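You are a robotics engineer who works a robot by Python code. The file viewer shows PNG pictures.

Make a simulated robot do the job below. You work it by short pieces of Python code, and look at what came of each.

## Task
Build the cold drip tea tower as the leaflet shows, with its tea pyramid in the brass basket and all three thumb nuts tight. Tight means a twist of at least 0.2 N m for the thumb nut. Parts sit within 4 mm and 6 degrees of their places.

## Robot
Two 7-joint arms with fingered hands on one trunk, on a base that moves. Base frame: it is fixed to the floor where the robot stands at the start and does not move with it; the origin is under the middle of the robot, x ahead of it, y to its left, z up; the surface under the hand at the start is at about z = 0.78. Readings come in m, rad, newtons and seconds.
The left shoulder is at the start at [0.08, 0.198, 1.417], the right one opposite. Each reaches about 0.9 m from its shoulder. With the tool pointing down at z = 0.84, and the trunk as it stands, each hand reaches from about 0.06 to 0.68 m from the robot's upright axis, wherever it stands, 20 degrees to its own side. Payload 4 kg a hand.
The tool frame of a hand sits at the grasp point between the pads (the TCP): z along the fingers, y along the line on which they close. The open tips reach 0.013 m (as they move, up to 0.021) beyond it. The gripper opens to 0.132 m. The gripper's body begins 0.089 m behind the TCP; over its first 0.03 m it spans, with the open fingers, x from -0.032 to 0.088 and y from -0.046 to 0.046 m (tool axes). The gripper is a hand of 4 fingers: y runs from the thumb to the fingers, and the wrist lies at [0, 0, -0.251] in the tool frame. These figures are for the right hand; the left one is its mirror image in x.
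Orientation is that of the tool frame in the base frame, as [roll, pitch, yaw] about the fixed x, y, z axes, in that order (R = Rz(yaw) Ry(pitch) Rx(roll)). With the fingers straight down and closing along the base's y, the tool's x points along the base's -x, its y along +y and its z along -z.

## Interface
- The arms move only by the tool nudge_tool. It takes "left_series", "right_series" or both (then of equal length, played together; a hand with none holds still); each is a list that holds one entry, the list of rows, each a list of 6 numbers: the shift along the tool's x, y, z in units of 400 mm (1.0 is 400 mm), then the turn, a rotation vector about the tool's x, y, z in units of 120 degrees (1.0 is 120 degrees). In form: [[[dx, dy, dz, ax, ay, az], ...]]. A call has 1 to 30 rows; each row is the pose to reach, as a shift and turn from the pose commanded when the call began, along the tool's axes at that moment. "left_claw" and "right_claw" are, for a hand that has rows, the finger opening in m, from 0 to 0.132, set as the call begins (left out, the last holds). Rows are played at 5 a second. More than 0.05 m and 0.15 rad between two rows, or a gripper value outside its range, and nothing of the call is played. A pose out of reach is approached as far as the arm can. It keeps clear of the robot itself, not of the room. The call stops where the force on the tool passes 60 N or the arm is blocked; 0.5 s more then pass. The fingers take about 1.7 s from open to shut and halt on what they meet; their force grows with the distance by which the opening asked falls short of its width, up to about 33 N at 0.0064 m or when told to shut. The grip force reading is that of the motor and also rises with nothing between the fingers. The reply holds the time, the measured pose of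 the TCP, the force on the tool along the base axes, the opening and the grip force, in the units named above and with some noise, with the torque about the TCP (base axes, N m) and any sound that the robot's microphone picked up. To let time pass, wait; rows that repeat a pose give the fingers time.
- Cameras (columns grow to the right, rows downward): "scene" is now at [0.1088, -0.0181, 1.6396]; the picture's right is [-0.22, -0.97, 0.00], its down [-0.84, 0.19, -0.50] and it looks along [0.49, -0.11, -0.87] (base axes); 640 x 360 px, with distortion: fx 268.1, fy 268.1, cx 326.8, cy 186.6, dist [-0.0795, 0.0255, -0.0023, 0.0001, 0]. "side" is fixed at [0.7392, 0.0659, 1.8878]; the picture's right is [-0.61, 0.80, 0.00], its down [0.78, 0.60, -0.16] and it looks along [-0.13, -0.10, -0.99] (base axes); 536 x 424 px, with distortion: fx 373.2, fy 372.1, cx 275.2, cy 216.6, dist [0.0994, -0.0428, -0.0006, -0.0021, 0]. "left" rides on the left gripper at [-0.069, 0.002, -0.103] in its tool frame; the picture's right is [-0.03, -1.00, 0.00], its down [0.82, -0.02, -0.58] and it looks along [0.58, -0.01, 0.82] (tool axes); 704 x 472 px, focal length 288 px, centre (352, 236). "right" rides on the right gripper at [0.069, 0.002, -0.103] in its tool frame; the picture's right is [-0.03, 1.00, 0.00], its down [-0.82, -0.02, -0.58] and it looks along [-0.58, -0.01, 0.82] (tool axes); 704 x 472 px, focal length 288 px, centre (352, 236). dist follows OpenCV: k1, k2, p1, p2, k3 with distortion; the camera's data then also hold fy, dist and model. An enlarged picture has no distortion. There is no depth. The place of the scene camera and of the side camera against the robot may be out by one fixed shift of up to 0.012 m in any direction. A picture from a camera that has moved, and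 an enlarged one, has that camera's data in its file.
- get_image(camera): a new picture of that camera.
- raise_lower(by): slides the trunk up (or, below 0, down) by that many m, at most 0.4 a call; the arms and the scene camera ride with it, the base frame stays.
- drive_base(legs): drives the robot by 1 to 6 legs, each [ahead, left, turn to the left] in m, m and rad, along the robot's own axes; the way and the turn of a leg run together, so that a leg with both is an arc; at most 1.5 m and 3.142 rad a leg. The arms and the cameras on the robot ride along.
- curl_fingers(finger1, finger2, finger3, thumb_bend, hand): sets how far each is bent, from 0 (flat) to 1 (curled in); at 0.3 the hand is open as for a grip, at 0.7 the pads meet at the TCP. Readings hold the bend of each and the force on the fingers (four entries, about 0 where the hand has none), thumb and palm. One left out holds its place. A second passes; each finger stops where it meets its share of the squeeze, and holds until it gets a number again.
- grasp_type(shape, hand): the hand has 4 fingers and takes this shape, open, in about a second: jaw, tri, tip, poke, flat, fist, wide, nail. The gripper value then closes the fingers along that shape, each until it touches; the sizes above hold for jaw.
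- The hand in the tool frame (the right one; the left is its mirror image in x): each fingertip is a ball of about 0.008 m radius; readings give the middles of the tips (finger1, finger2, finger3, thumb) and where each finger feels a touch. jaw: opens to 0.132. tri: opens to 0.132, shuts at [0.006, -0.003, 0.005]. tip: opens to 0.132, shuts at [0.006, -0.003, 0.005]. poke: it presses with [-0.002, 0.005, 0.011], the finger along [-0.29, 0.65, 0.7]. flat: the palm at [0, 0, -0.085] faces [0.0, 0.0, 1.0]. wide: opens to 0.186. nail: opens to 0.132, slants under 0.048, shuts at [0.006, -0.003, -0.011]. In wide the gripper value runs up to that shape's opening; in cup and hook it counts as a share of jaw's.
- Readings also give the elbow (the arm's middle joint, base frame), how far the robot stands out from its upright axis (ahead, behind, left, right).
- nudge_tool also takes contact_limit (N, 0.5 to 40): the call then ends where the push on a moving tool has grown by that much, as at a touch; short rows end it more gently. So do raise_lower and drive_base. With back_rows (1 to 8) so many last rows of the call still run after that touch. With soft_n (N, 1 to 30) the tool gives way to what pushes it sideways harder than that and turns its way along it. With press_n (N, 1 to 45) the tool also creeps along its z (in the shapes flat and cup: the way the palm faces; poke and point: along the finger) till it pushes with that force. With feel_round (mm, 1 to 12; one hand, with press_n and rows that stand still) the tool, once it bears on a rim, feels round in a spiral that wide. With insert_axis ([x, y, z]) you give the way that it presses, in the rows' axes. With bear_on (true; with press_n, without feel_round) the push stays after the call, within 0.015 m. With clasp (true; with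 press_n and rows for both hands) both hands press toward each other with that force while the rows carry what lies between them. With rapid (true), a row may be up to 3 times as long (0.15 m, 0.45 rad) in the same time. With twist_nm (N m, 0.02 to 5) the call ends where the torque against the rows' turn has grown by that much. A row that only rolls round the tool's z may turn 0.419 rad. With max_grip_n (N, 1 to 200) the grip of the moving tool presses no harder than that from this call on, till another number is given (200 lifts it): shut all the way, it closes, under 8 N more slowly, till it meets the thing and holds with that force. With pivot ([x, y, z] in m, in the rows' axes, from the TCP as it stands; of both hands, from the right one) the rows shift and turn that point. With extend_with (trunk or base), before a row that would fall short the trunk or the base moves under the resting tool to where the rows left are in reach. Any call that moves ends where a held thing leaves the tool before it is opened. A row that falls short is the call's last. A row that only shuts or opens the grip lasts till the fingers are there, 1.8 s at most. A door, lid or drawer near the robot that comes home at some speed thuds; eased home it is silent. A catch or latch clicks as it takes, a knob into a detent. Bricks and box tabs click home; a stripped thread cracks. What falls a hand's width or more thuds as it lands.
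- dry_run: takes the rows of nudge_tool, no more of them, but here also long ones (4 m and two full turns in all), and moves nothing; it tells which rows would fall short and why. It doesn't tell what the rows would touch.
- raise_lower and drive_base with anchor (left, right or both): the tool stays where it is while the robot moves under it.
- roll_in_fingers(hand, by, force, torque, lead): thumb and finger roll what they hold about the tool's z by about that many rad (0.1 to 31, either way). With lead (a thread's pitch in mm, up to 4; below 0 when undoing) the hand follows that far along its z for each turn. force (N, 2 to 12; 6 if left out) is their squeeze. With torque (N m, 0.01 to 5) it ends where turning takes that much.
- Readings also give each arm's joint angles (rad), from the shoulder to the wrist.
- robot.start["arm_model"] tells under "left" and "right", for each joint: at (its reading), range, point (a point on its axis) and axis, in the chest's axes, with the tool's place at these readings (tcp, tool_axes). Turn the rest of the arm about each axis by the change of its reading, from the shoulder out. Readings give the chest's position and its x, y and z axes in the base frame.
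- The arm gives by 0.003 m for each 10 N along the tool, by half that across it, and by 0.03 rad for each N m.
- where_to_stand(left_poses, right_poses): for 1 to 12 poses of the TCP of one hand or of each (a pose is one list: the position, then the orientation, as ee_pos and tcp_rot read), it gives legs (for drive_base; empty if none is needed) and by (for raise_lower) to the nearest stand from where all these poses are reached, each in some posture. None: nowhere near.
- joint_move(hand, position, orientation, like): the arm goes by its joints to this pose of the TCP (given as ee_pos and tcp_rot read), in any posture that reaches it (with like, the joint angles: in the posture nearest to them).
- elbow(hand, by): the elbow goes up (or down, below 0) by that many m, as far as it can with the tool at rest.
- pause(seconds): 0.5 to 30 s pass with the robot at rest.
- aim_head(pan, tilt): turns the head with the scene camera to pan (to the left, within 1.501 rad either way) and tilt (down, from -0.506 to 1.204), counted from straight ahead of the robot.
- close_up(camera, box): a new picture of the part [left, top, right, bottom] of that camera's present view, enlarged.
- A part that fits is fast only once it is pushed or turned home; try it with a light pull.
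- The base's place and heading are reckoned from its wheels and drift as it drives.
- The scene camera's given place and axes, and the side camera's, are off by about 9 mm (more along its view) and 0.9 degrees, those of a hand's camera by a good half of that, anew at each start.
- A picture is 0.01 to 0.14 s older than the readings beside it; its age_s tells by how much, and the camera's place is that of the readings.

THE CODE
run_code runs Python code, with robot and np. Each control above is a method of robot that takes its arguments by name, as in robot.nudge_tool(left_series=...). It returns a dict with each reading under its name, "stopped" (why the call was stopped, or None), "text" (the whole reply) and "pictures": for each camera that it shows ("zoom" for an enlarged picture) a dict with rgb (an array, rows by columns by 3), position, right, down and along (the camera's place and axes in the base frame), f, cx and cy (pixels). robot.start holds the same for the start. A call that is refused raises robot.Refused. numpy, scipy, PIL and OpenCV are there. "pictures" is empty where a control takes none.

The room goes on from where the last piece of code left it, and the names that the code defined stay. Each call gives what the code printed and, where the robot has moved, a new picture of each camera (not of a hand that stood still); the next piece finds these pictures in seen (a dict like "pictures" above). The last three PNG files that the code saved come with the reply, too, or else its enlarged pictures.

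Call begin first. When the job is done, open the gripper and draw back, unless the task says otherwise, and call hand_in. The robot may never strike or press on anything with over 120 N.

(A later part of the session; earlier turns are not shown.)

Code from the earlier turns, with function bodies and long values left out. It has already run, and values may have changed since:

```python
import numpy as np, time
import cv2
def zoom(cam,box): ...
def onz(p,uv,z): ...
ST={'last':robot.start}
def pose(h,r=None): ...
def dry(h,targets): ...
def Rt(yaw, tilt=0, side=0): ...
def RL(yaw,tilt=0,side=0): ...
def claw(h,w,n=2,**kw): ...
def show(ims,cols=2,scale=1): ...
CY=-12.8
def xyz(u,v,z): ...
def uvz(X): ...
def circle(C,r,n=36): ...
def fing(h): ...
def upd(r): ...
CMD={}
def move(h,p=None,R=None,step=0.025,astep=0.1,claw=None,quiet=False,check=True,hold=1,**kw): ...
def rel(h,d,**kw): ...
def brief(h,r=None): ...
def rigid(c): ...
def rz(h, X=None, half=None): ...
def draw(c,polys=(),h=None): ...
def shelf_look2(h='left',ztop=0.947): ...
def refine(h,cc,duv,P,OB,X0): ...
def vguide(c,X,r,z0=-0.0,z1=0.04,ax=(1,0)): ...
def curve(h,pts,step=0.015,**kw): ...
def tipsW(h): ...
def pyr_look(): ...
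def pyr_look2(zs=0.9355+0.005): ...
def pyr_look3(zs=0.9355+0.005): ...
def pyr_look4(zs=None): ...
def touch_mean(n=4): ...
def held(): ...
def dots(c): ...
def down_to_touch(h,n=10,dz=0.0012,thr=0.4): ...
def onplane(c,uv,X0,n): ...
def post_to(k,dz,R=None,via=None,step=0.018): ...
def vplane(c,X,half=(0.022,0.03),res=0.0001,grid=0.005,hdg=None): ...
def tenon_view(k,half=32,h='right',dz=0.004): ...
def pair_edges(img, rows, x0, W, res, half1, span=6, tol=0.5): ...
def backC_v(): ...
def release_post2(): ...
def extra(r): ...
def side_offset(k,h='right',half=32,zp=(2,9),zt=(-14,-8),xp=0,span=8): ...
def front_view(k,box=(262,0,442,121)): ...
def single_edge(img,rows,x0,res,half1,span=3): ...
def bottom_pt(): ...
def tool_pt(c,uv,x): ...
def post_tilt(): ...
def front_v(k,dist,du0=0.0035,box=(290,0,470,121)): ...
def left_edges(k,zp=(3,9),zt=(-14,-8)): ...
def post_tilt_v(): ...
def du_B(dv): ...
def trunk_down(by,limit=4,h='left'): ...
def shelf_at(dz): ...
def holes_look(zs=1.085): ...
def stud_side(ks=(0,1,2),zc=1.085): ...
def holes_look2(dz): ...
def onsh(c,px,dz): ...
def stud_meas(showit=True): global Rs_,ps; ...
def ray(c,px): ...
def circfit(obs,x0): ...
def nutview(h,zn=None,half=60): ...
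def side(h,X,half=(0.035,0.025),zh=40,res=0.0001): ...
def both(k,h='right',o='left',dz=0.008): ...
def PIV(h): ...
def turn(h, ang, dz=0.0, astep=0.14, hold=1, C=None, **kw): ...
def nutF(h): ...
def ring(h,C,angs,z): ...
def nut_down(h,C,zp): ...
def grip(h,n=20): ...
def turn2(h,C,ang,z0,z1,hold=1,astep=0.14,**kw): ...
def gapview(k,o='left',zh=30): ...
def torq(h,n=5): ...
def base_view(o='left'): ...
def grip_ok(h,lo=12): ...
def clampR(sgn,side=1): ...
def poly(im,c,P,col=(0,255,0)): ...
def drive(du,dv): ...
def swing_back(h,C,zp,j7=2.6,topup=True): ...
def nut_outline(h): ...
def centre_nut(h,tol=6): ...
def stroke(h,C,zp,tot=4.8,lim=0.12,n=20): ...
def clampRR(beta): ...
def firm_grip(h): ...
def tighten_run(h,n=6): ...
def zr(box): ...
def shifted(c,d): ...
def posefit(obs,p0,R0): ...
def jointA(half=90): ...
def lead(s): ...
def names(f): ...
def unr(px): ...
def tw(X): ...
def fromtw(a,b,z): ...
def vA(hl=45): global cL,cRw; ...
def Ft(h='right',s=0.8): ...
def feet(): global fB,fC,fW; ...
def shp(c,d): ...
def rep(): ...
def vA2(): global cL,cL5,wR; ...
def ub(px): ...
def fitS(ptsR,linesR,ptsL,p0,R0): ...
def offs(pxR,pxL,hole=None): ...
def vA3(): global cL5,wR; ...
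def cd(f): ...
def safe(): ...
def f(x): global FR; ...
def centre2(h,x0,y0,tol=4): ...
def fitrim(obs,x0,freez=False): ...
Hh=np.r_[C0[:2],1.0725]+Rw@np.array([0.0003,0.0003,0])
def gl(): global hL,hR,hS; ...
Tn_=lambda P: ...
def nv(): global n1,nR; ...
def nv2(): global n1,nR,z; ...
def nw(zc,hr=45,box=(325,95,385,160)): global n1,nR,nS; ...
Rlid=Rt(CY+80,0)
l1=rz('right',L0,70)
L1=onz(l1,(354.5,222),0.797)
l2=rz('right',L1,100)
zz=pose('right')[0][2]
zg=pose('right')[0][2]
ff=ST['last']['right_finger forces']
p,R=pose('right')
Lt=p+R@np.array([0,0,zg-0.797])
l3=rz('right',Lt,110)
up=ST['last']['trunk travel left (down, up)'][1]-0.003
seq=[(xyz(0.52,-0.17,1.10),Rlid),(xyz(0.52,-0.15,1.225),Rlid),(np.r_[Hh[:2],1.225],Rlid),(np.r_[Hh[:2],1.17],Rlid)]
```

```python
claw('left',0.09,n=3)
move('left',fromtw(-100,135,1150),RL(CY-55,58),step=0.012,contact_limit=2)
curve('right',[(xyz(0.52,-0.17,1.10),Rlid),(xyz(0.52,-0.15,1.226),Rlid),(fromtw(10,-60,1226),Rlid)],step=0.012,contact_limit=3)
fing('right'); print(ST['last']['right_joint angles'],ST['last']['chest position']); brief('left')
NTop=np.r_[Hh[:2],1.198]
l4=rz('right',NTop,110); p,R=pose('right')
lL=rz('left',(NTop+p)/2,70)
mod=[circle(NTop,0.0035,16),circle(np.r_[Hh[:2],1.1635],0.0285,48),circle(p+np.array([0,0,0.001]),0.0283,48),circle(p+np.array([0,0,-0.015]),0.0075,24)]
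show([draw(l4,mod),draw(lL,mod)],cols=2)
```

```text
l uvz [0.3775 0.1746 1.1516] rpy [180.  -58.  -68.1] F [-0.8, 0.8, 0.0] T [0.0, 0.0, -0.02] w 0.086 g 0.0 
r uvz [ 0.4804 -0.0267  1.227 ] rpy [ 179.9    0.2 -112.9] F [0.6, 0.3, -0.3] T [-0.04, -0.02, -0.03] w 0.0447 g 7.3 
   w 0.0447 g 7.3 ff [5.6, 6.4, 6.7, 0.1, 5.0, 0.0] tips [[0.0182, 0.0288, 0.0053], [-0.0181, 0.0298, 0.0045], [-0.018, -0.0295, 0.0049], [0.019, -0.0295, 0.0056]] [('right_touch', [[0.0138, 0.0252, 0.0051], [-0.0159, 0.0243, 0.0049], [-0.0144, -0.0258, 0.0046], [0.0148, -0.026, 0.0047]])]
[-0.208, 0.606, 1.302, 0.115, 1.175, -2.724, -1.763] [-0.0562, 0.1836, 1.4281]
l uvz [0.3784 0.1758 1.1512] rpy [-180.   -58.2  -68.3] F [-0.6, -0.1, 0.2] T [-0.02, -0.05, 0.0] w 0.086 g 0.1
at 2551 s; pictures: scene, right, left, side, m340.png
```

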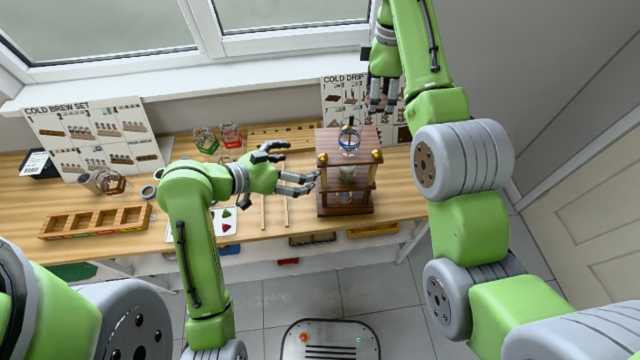

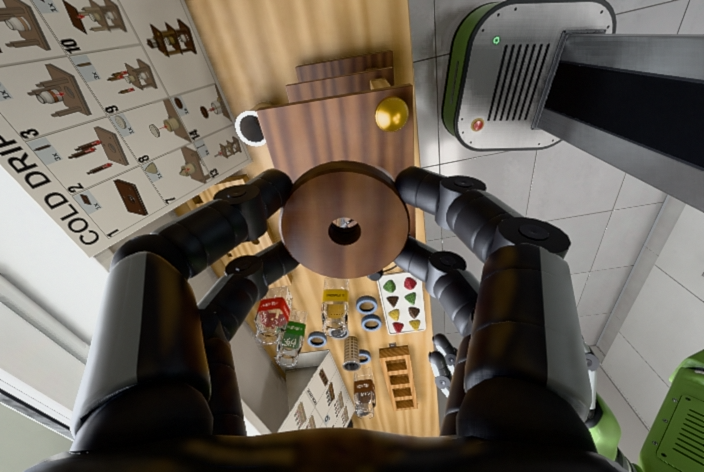

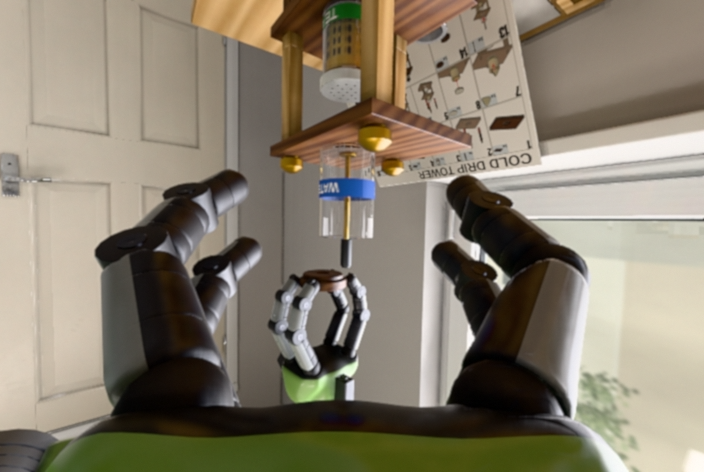

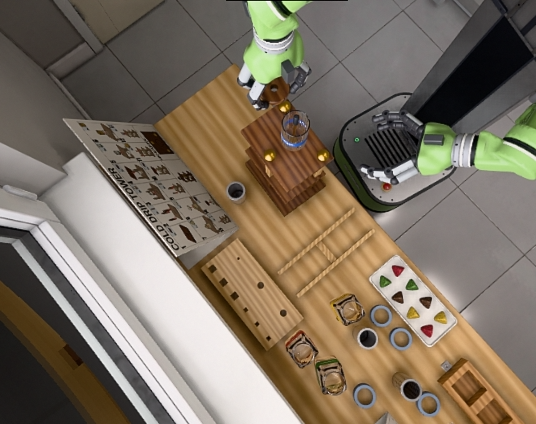

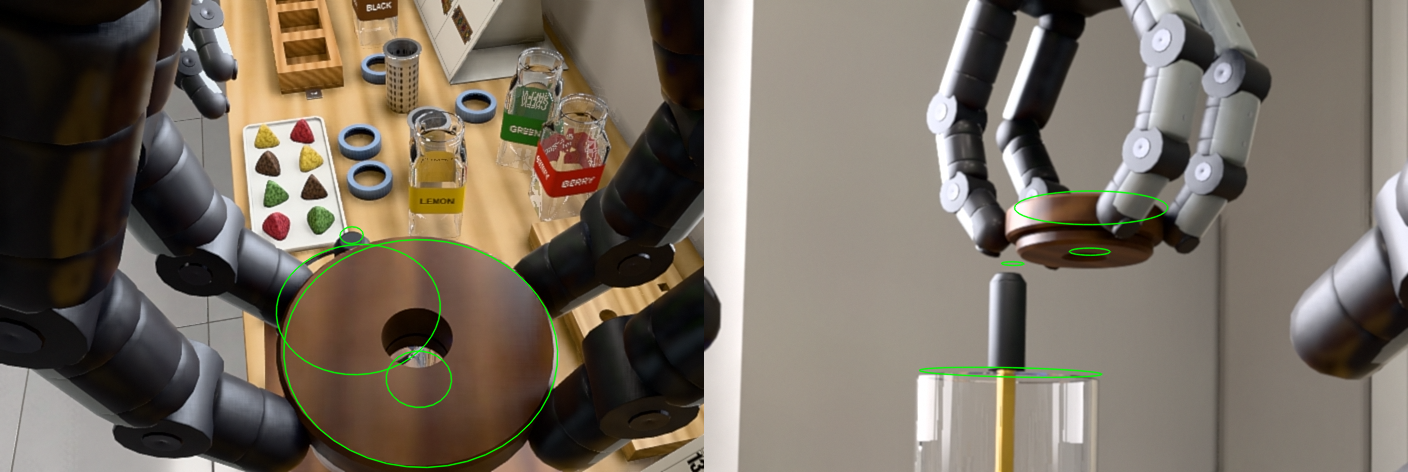

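```python
move('right',np.r_[Hh[:2],1.226],Rlid,step=0.006,contact_limit=2)
move('right',np.r_[Hh[:2],1.219],Rlid,step=0.003,contact_limit=2,hold=2)
def lv(zc=1.195,hl=42):
    global lL,lR,lS
    p,R=pose('right'); print('tcp',tw(p).round(1))
    lL=rz('left',np.r_[Hh[:2],zc],hl); lR=rz('right',np.r_[Hh[:2],p[2]-0.04],125); lS=zoom('scene',[328,92,378,146])
    show([lL['rgb'],lR['rgb'],lS['rgb']],cols=2)
lv()
```

```text
r uvz [0.4732 0.0338 1.2272] rpy [ 179.9    0.2 -112.9] F [1.0, 0.5, -1.7] T [0.0, -0.02, 0.02] w 0.0446 g 7.2 
r uvz [0.4728 0.0357 1.2186] rpy [ 179.9    0.2 -112.9] F [-0.9, -0.4, -0.7] T [0.01, -0.04, -0.02] w 0.0446 g 6.9 
tcp [  -0.3    1.3 1218.6]
at 2555 s; pictures: scene, right, side, m341.png
```

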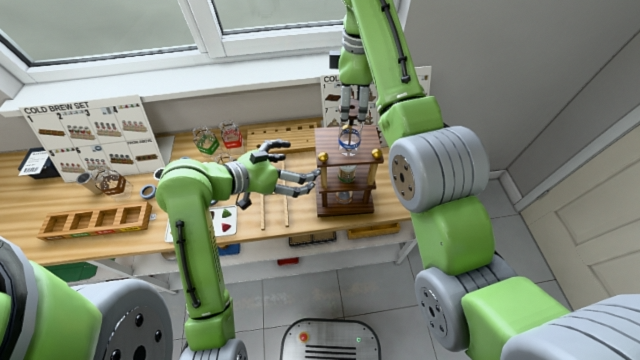

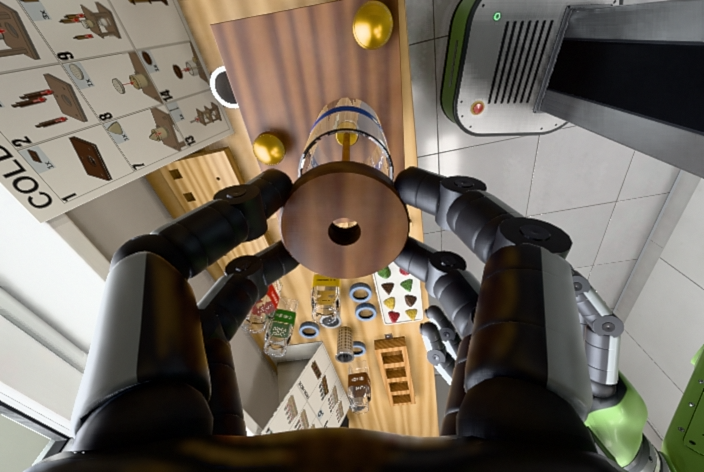

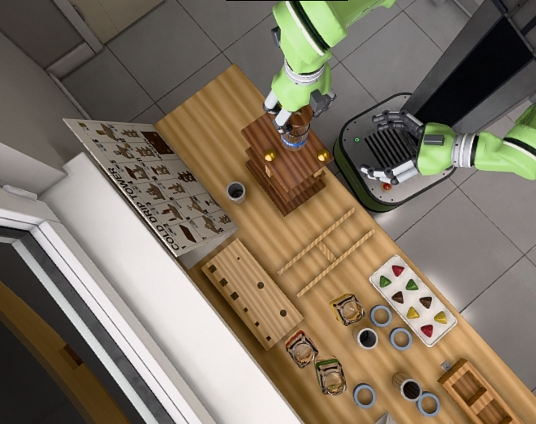

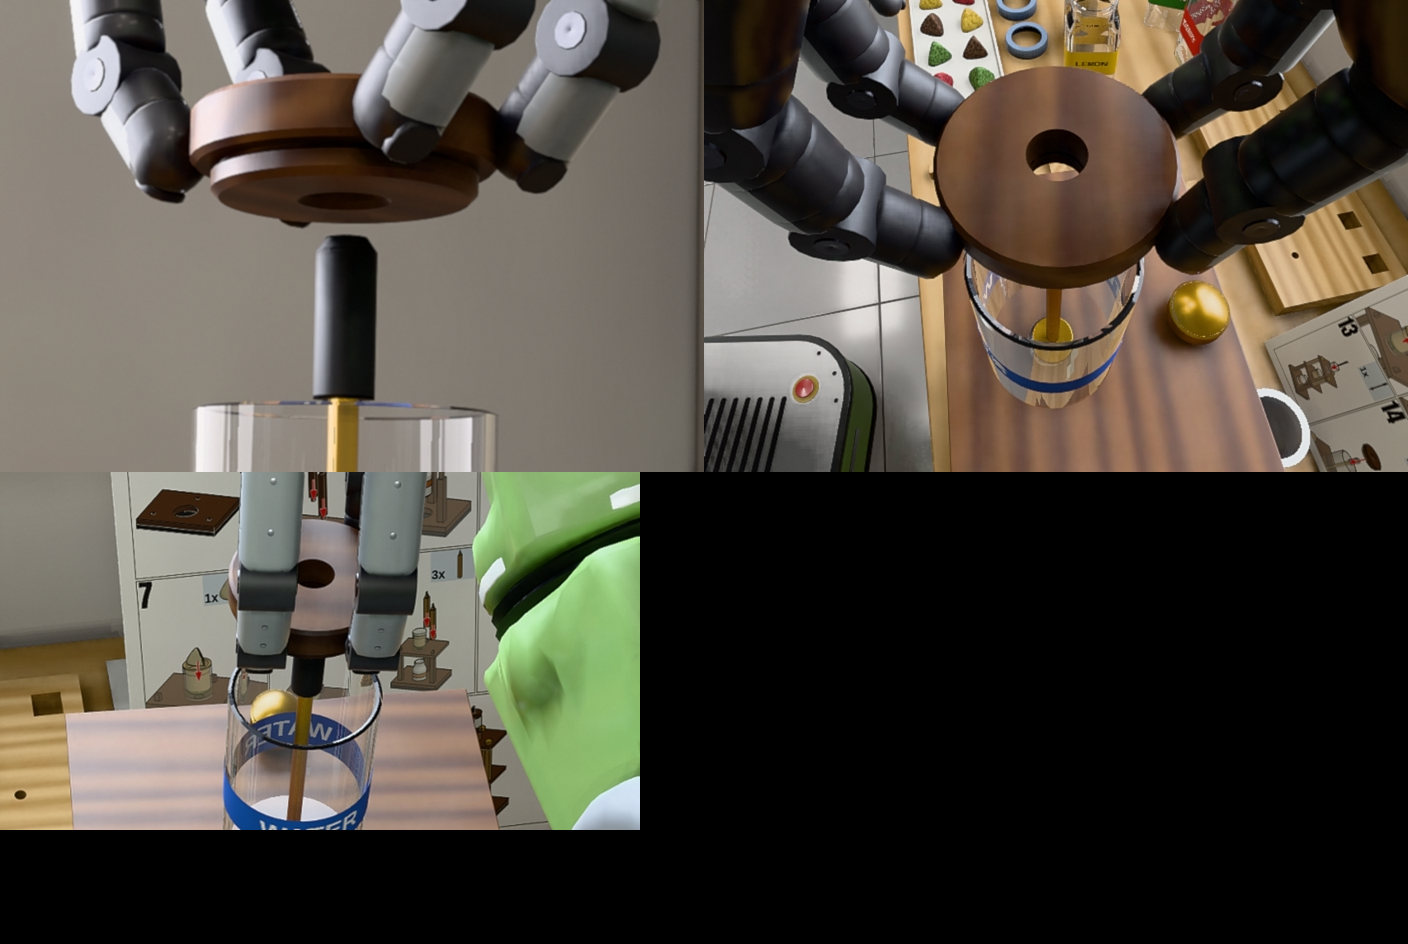

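```python
trunk_down(0.014,1.5,'right')
if not ST['last']['stopped']:
    trunk_down(0.020,1.5,'right')
Ft('right',0.5); fing('right'); brief('left')
lv(1.175,36)
```

```text
trunk: went down 15.1 mm None [-0.0556, 0.184, 1.4146]
r uvz [0.4735 0.0355 1.2035] rpy [ 179.9    0.2 -112.9] F [-0.7, -0.2, 0.0] T [0.01, -0.03, -0.02] w 0.0446 g 7.0 
trunk: went down 17.6 mm None [-0.0564, 0.1829, 1.3952]
r uvz [0.4732 0.0338 1.1859] rpy [ 179.9    0.2 -112.9] F [-0.7, -0.1, -0.2] T [-0.05, -0.01, 0.01] w 0.0446 g 7.3 
  F tower [ 0.4  0.1 -0.4] T [-0.04 -0.02 -0.01] tcp [   0.2   -0.5 1185.7]
   w 0.0446 g 6.5 ff [6.3, 6.3, 7.1, 0.0, 5.1, 0.0] tips [[0.0181, 0.0286, 0.0043], [-0.0181, 0.0298, 0.0045], [-0.018, -0.0295, 0.0049], [0.019, -0.0295, 0.0056]] [('right_touch', [[0.0138, 0.0255, 0.0038], [-0.0149, 0.0249, 0.0058], [-0.0156, -0.0262, 0.0052], [0.0143, -0.0256, 0.0048]])]
l uvz [0.3788 0.1759 1.1176] rpy [-179.9  -58.2  -68.2] F [0.1, 1.1, -1.0] T [0.0, 0.0, 0.02] w 0.086 g 0.1 
tcp [   0.2   -0.5 1185.7]
at 2559 s; pictures: scene, right, left, side, m342.png
```

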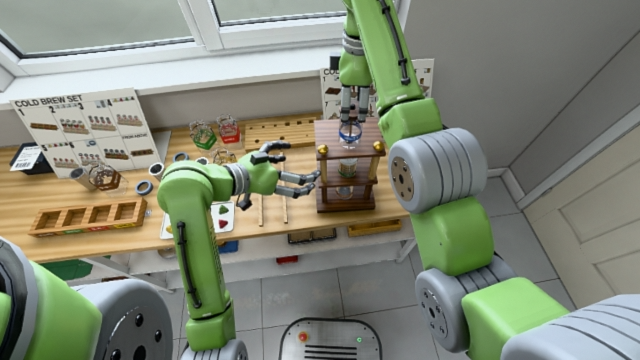

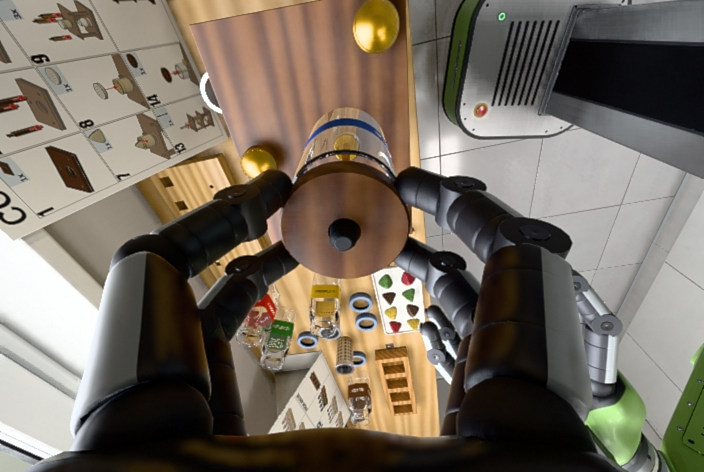

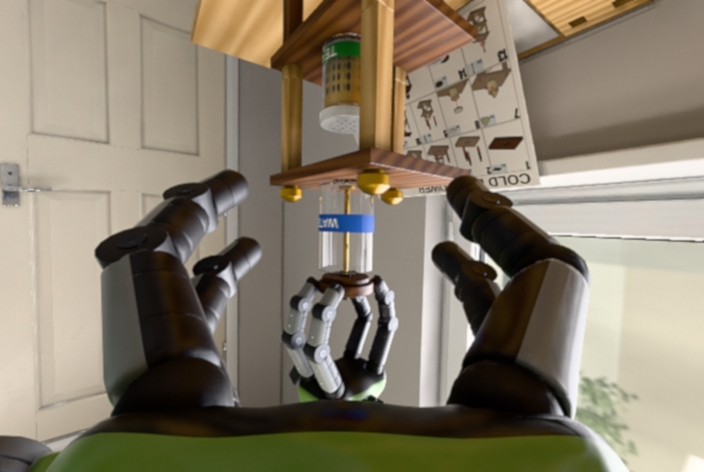

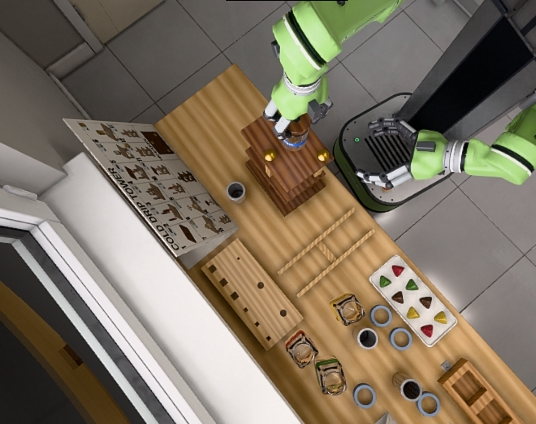

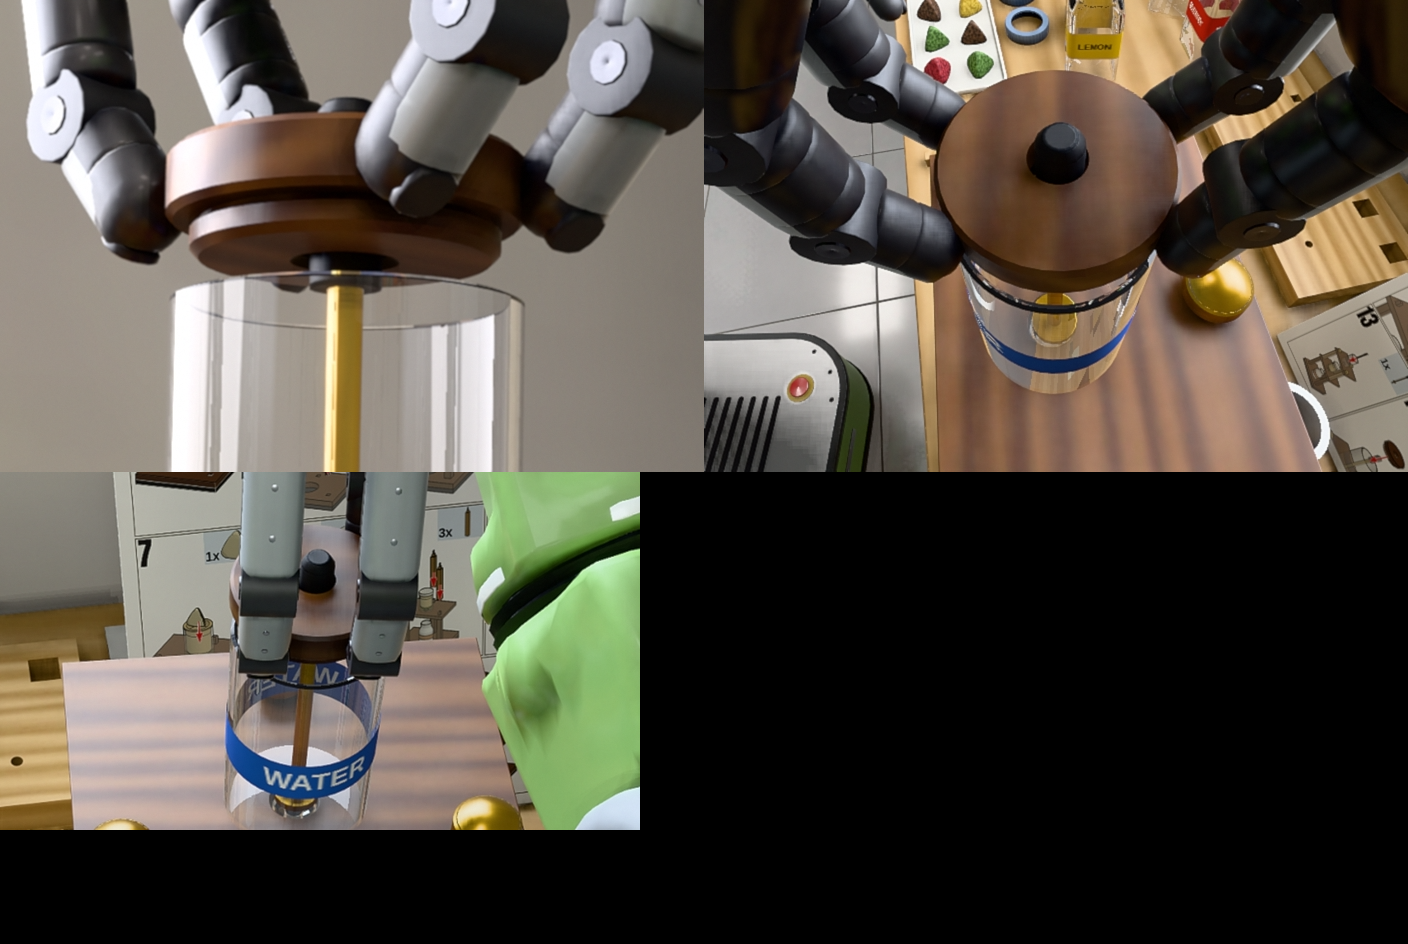

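```python
trunk_down(0.012,1.5,'right'); st=ST['last']['stopped']; F=Ft('right',0.5)
for i in range(4):
    if st or F[2]>0.5: break
    trunk_down(0.0015,1.5,'right'); st=ST['last']['stopped']; F=Ft('right',0.5)
fing('right')
lv(1.168,36)
```

```text
trunk: went down 12.2 mm None [-0.0564, 0.1838, 1.3843]
r uvz [0.4743 0.0343 1.1735] rpy [ 179.9    0.2 -112.9] F [-0.3, 0.3, 0.2] T [0.01, -0.01, -0.01] w 0.0446 g 6.9 
  F tower [0.1 0.4 1. ] T [-0.01 -0.03  0.  ] tcp [   1.3   -0.  1173.5]
   w 0.0446 g 7.1 ff [6.3, 6.4, 7.3, 0.0, 5.1, 0.0] tips [[0.0181, 0.0286, 0.0043], [-0.0181, 0.0298, 0.0045], [-0.018, -0.0295, 0.0049], [0.019, -0.0295, 0.0056]] [('right_touch', [[0.0139, 0.0249, 0.0042], [-0.0153, 0.025, 0.005], [-0.0157, -0.026, 0.0056], [0.0153, -0.0248, 0.0051]])]
tcp [   1.3   -0.  1173.5]
at 2561 s; pictures: scene, right, left, side, m343.png
```

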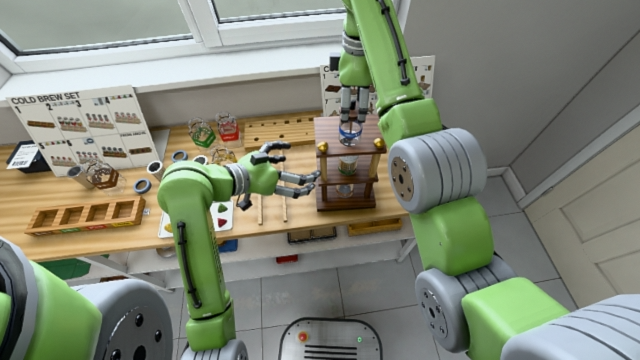

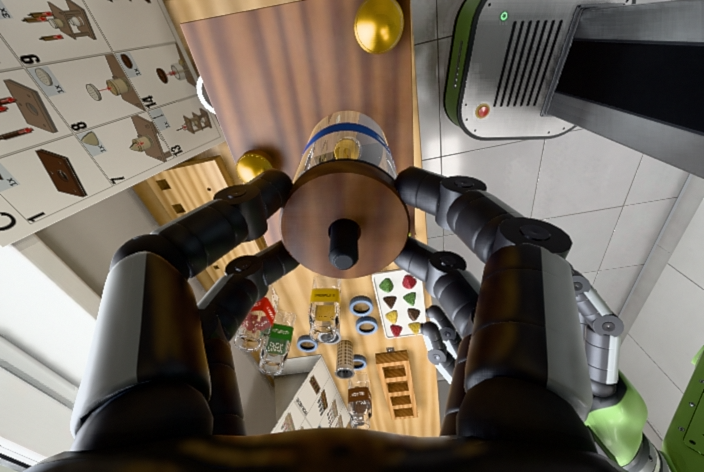

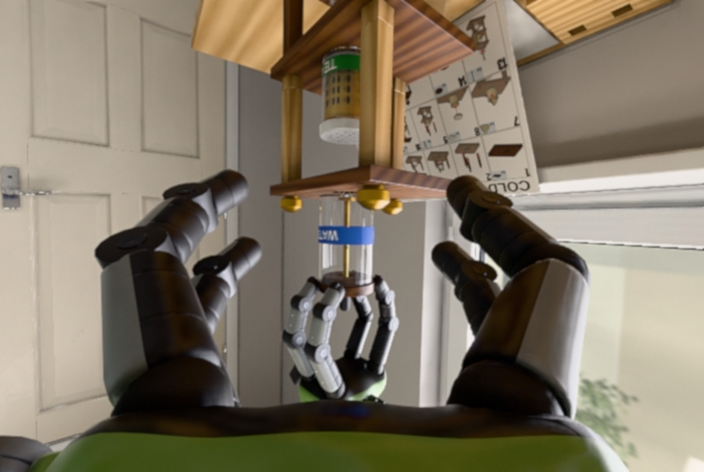

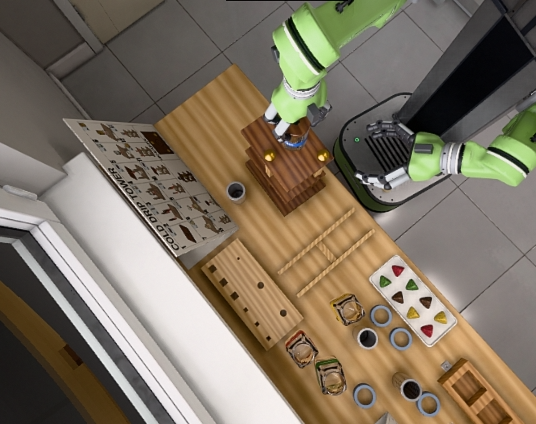

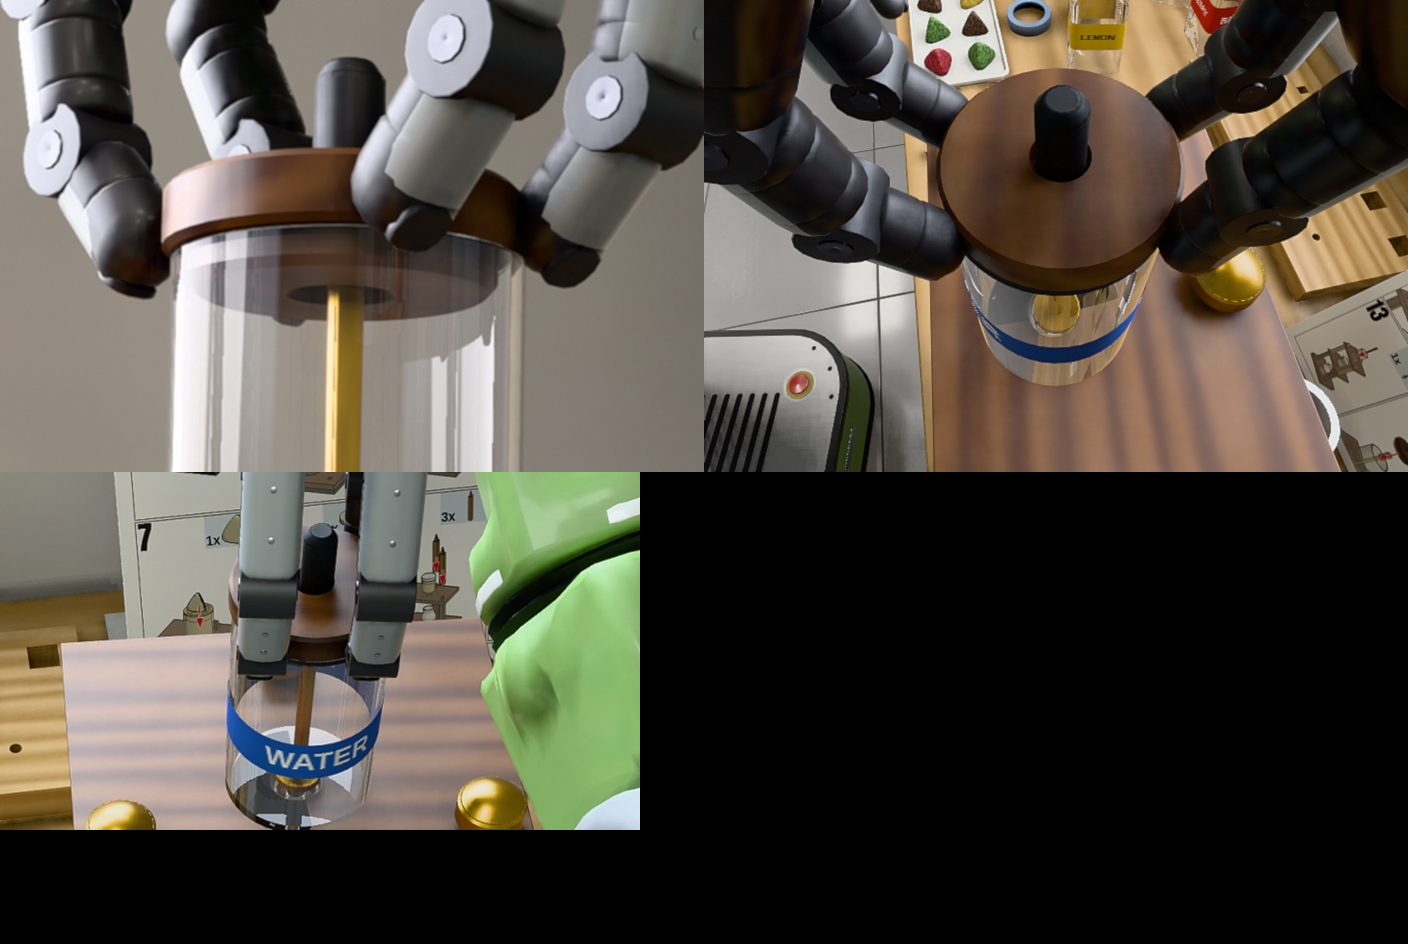

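```python
claw('right',0.072,n=4); fing('right')
up=ST['last']['trunk travel left (down, up)'][1]-0.003
upd(robot.raise_lower(by=up,contact_limit=2)); CMD.clear(); print(ST['last']['stopped'])
move('right',np.r_[Hh[:2],1.226],Rlid,step=0.004,contact_limit=2)
print(pose('right')[0][2])
if pose('right')[0][2]>1.218:
    move('right',xyz(0.50,-0.17,1.226),Rlid,step=0.01,contact_limit=2)
lL=rz('left',np.r_[Hh[:2],1.14],75); lS=zoom('scene',[300,105,400,225])
show([lL['rgb'],lS['rgb']],cols=2)
```

```text
w 0.07 g 0.3 ff [0.0, 0.0, 0.1, 0.0, 0.1, 0.0] tips [[0.0185, 0.0442, 0.0054], [-0.018, 0.0424, 0.0049], [-0.0181, -0.0442, 0.0054], [0.0188, -0.0429, 0.0047]] []
None
r uvz [0.4735 0.0348 1.226 ] rpy [ 179.9   -0.3 -112.9] F [0.3, 0.4, 0.1] T [0.04, 0.0, 0.01] w 0.07 g 0.1 
1.226
r uvz [ 0.4994 -0.1722  1.227 ] rpy [-179.7   -0.3 -112.8] F [0.3, 0.7, -0.1] T [0.02, 0.01, 0.01] w 0.07 g 0.1
at 2577 s; pictures: scene, right, left, side, m344.png
```

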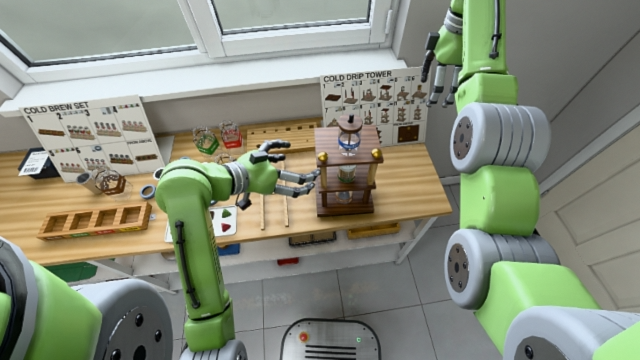

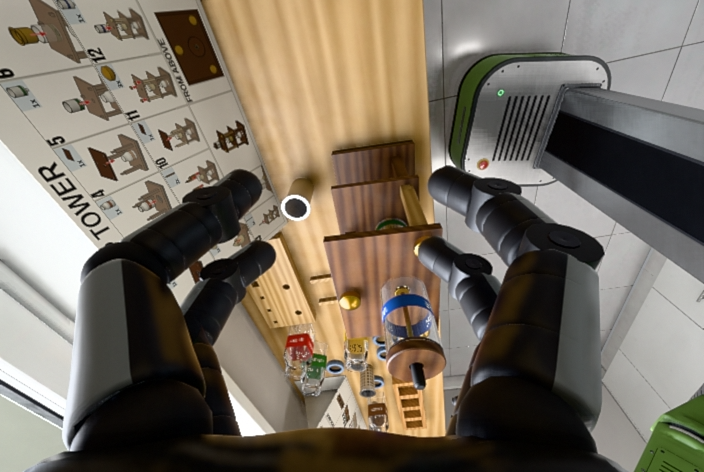

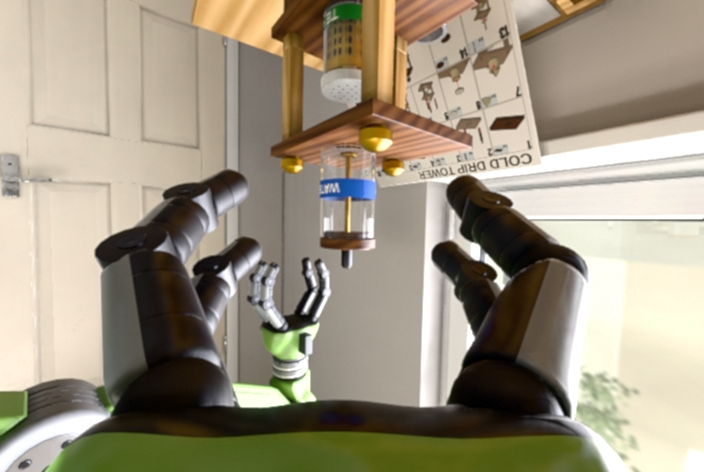

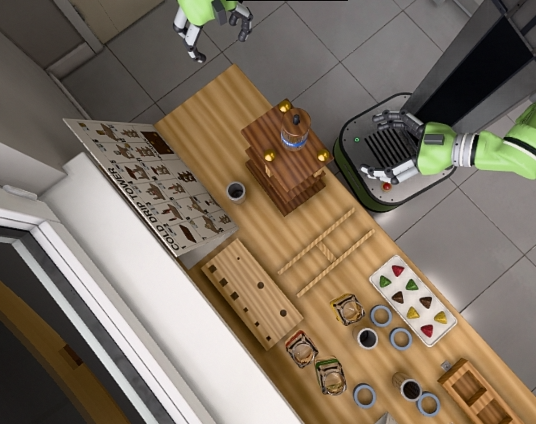

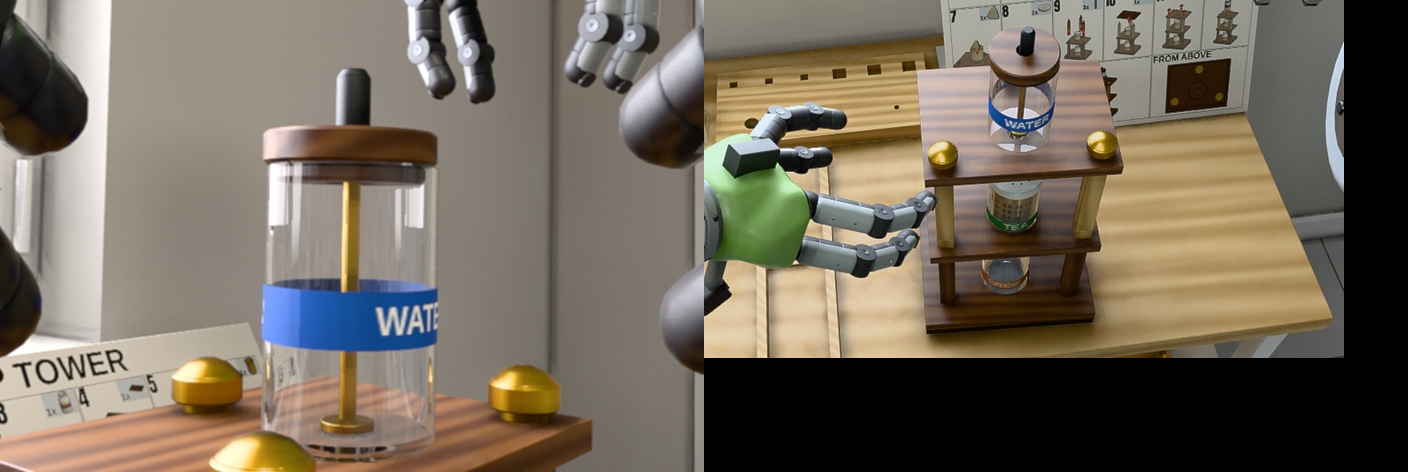

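```python
claw('left',0.125,n=3)
curve('left',[(xyz(0.33,0.22,1.12),RL(CY-50,58)),(xyz(0.32,0.19,0.97),RL(CY-42,56))],contact_limit=3)
claw('right',0.125,n=3)
curve('right',[(xyz(0.48,-0.21,1.15),Rt(CY+83,25)),(xyz(0.47,-0.17,0.97),Rt(CY+80,52))],contact_limit=3)
fL=rz('left',fromtw(0,0,950),190); fR_=rz('right',fromtw(0,0,950),190)
def wires():
    W=[]
    for a,b in ((-28,-72),(-28,72),(68,0)):
        for sa in (-9,9):
            for sb in (-9,9):
                W.append(np.array([fromtw(a+sa,b+sb,806),fromtw(a+sa,b+sb,1060)]))
    return W
show([fL['rgb'],fR_['rgb']],cols=2)
```

```text
Traceback (most recent call last):
  File "code387", line 2, in <module>
    curve('left',[(xyz(0.33,0.22,1.12),RL(CY-50,58)),(xyz(0.32,0.19,0.97),RL(CY-42,56))],contact_limit=3)
    ~~~~~^^^^^^^^^^^^^^^^^^^^^^^^^^^^^^^^^^^^^^^^^^^^^^^^^^^^^^^^^^^^^^^^^^^^^^^^^^^^^^^^^^^^^^^^^^^^^^^^
  File "code87", line 6, in curve
    if 'every row is in reach' not in d: raise RuntimeError(d)
                                         ^^^^^^^^^^^^^^^^^^^^^
RuntimeError: left hand would fall short: row 7, 8, 9, 10, 11, 12, 13, 14, 15, 16, 17 (row 7: the arm would meet the robot's body; short by 0.007 m and 0.0 rad; another posture of the arm reaches the last pose; with extend_with the robot looks for a place from which the rows are in reach)
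at 2579 s; pictures: scene, left, side
```

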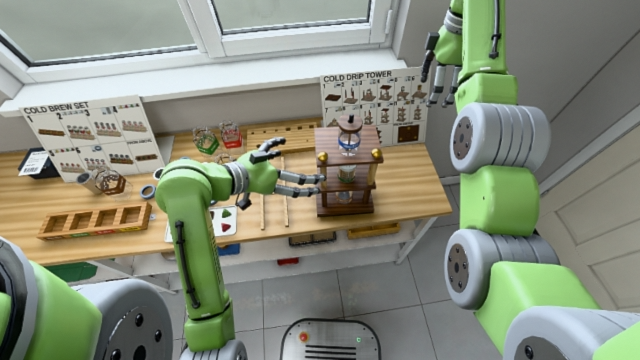

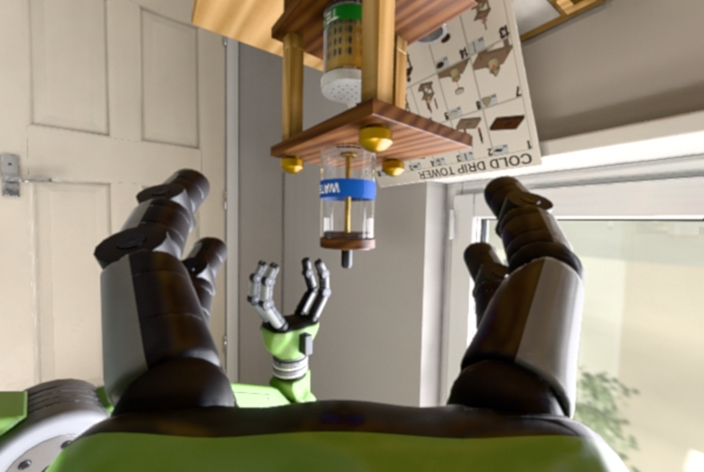

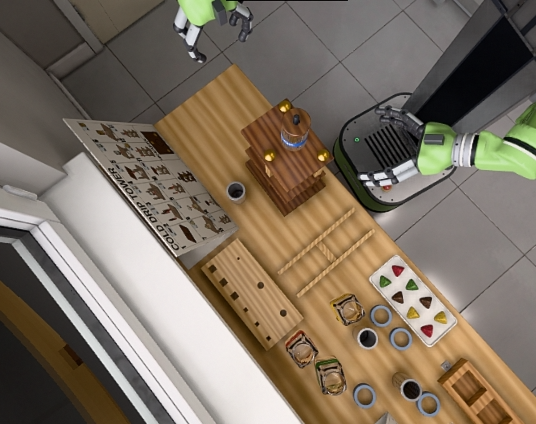

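```python
drive(-0.08,0.0)
upd(robot.raise_lower(by=-0.2,contact_limit=4)); CMD.clear(); print(ST['last']['stopped'])
claw('right',0.125,n=3)
curve('right',[(xyz(0.44,-0.2,1.0),Rt(CY+80,28)),(xyz(0.46,-0.18,0.96),Rt(CY+80,54))],contact_limit=3)
brief('left')
fL=rz('left',fromtw(0,0,950),170); fR_=rz('right',fromtw(0,0,950),170)
show([fL['rgb'],fR_['rgb']],cols=2)
```

```text
None [-0.1378, 0.2024, -0.403] [-0.1822  0.1657  1.4242]
l uvz [0.291  0.1759 1.1536] rpy [-179.5  -58.3  -68.6] F [0.7, 0.0, 0.4] T [-0.01, 0.03, 0.02] w 0.1252 g 0.1 
r uvz [ 0.4126 -0.1688  1.23  ] rpy [-179.4   -0.3 -112.8] F [-0.4, -0.2, -0.3] T [0.03, 0.0, 0.05] w 0.0701 g 0.2 
None
Traceback (most recent call last):
  File "code388", line 4, in <module>
    curve('right',[(xyz(0.44,-0.2,1.0),Rt(CY+80,28)),(xyz(0.46,-0.18,0.96),Rt(CY+80,54))],contact_limit=3)
    ~~~~~^^^^^^^^^^^^^^^^^^^^^^^^^^^^^^^^^^^^^^^^^^^^^^^^^^^^^^^^^^^^^^^^^^^^^^^^^^^^^^^^^^^^^^^^^^^^^^^^^
  File "code87", line 6, in curve
    if 'every row is in reach' not in d: raise RuntimeError(d)
                                         ^^^^^^^^^^^^^^^^^^^^^
RuntimeError: right hand would fall short: row 12, 13, 14 (row 12: the arm is stretched; short by 0.005 m and 0.035 rad; no clear posture reaches the last pose from here; it does with the base 0.1 m ahead and 0.0 to the left; it does with the tool turned by [-0.052, -0.14, -0.209] rad about the base axes; with extend_with the robot looks for a place from which the rows are in reach)
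at 2595 s; pictures: scene, right, left, side
```

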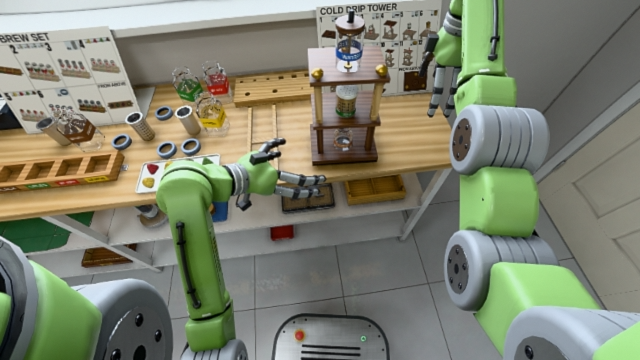

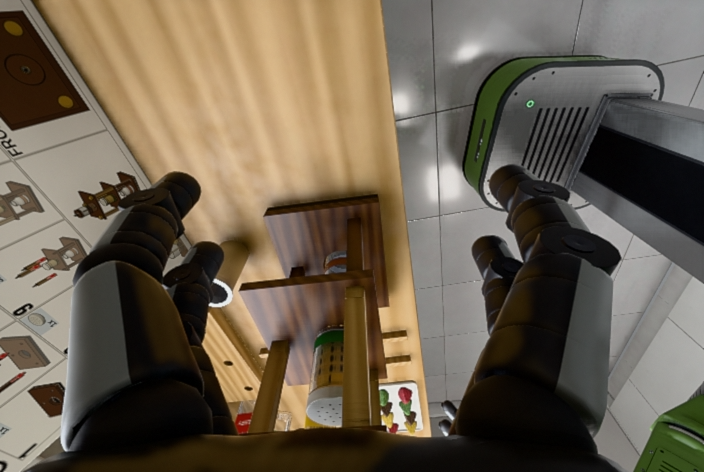

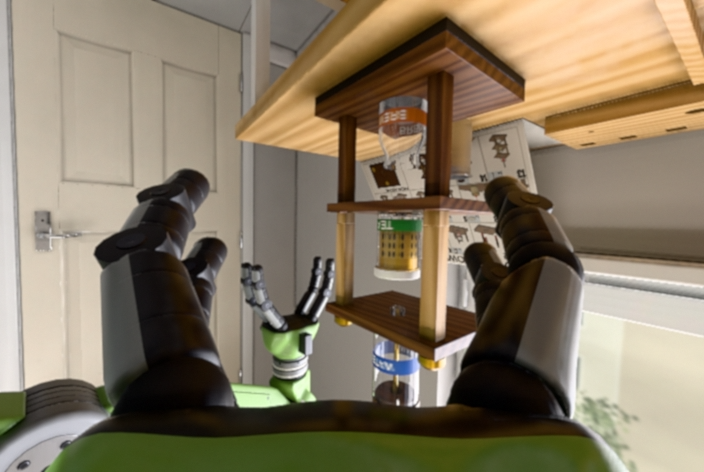

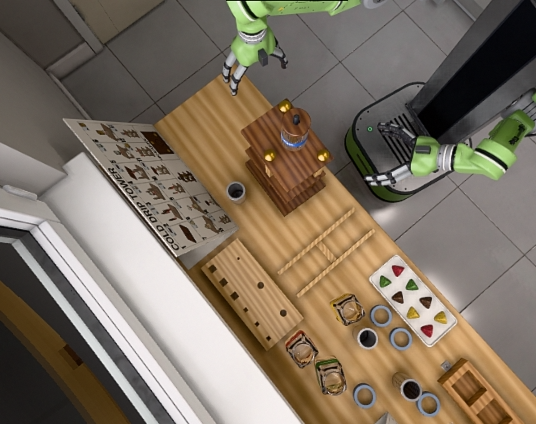

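```python
curve('right',[(xyz(0.38,-0.19,1.0),Rt(CY+68,28)),(xyz(0.37,-0.16,0.96),Rt(CY+58,54))],contact_limit=3)
fL=rz('left',fromtw(0,0,950),150); fR_=rz('right',fromtw(0,0,950),160)
up2=lambda im:cv2.resize(im,None,fx=2,fy=2,interpolation=cv2.INTER_CUBIC)
show([up2(fL['rgb'])],cols=1); show([up2(fR_['rgb'])],cols=1)
```

```text
r uvz [ 0.3707 -0.1597  0.9606] rpy [ 179.7   53.9 -135. ] F [-0.3, -0.4, 0.5] T [-0.04, 0.0, -0.01] w 0.1243 g 0.0
at 2600 s; pictures: scene, right, side, m345.png, m346.png
```

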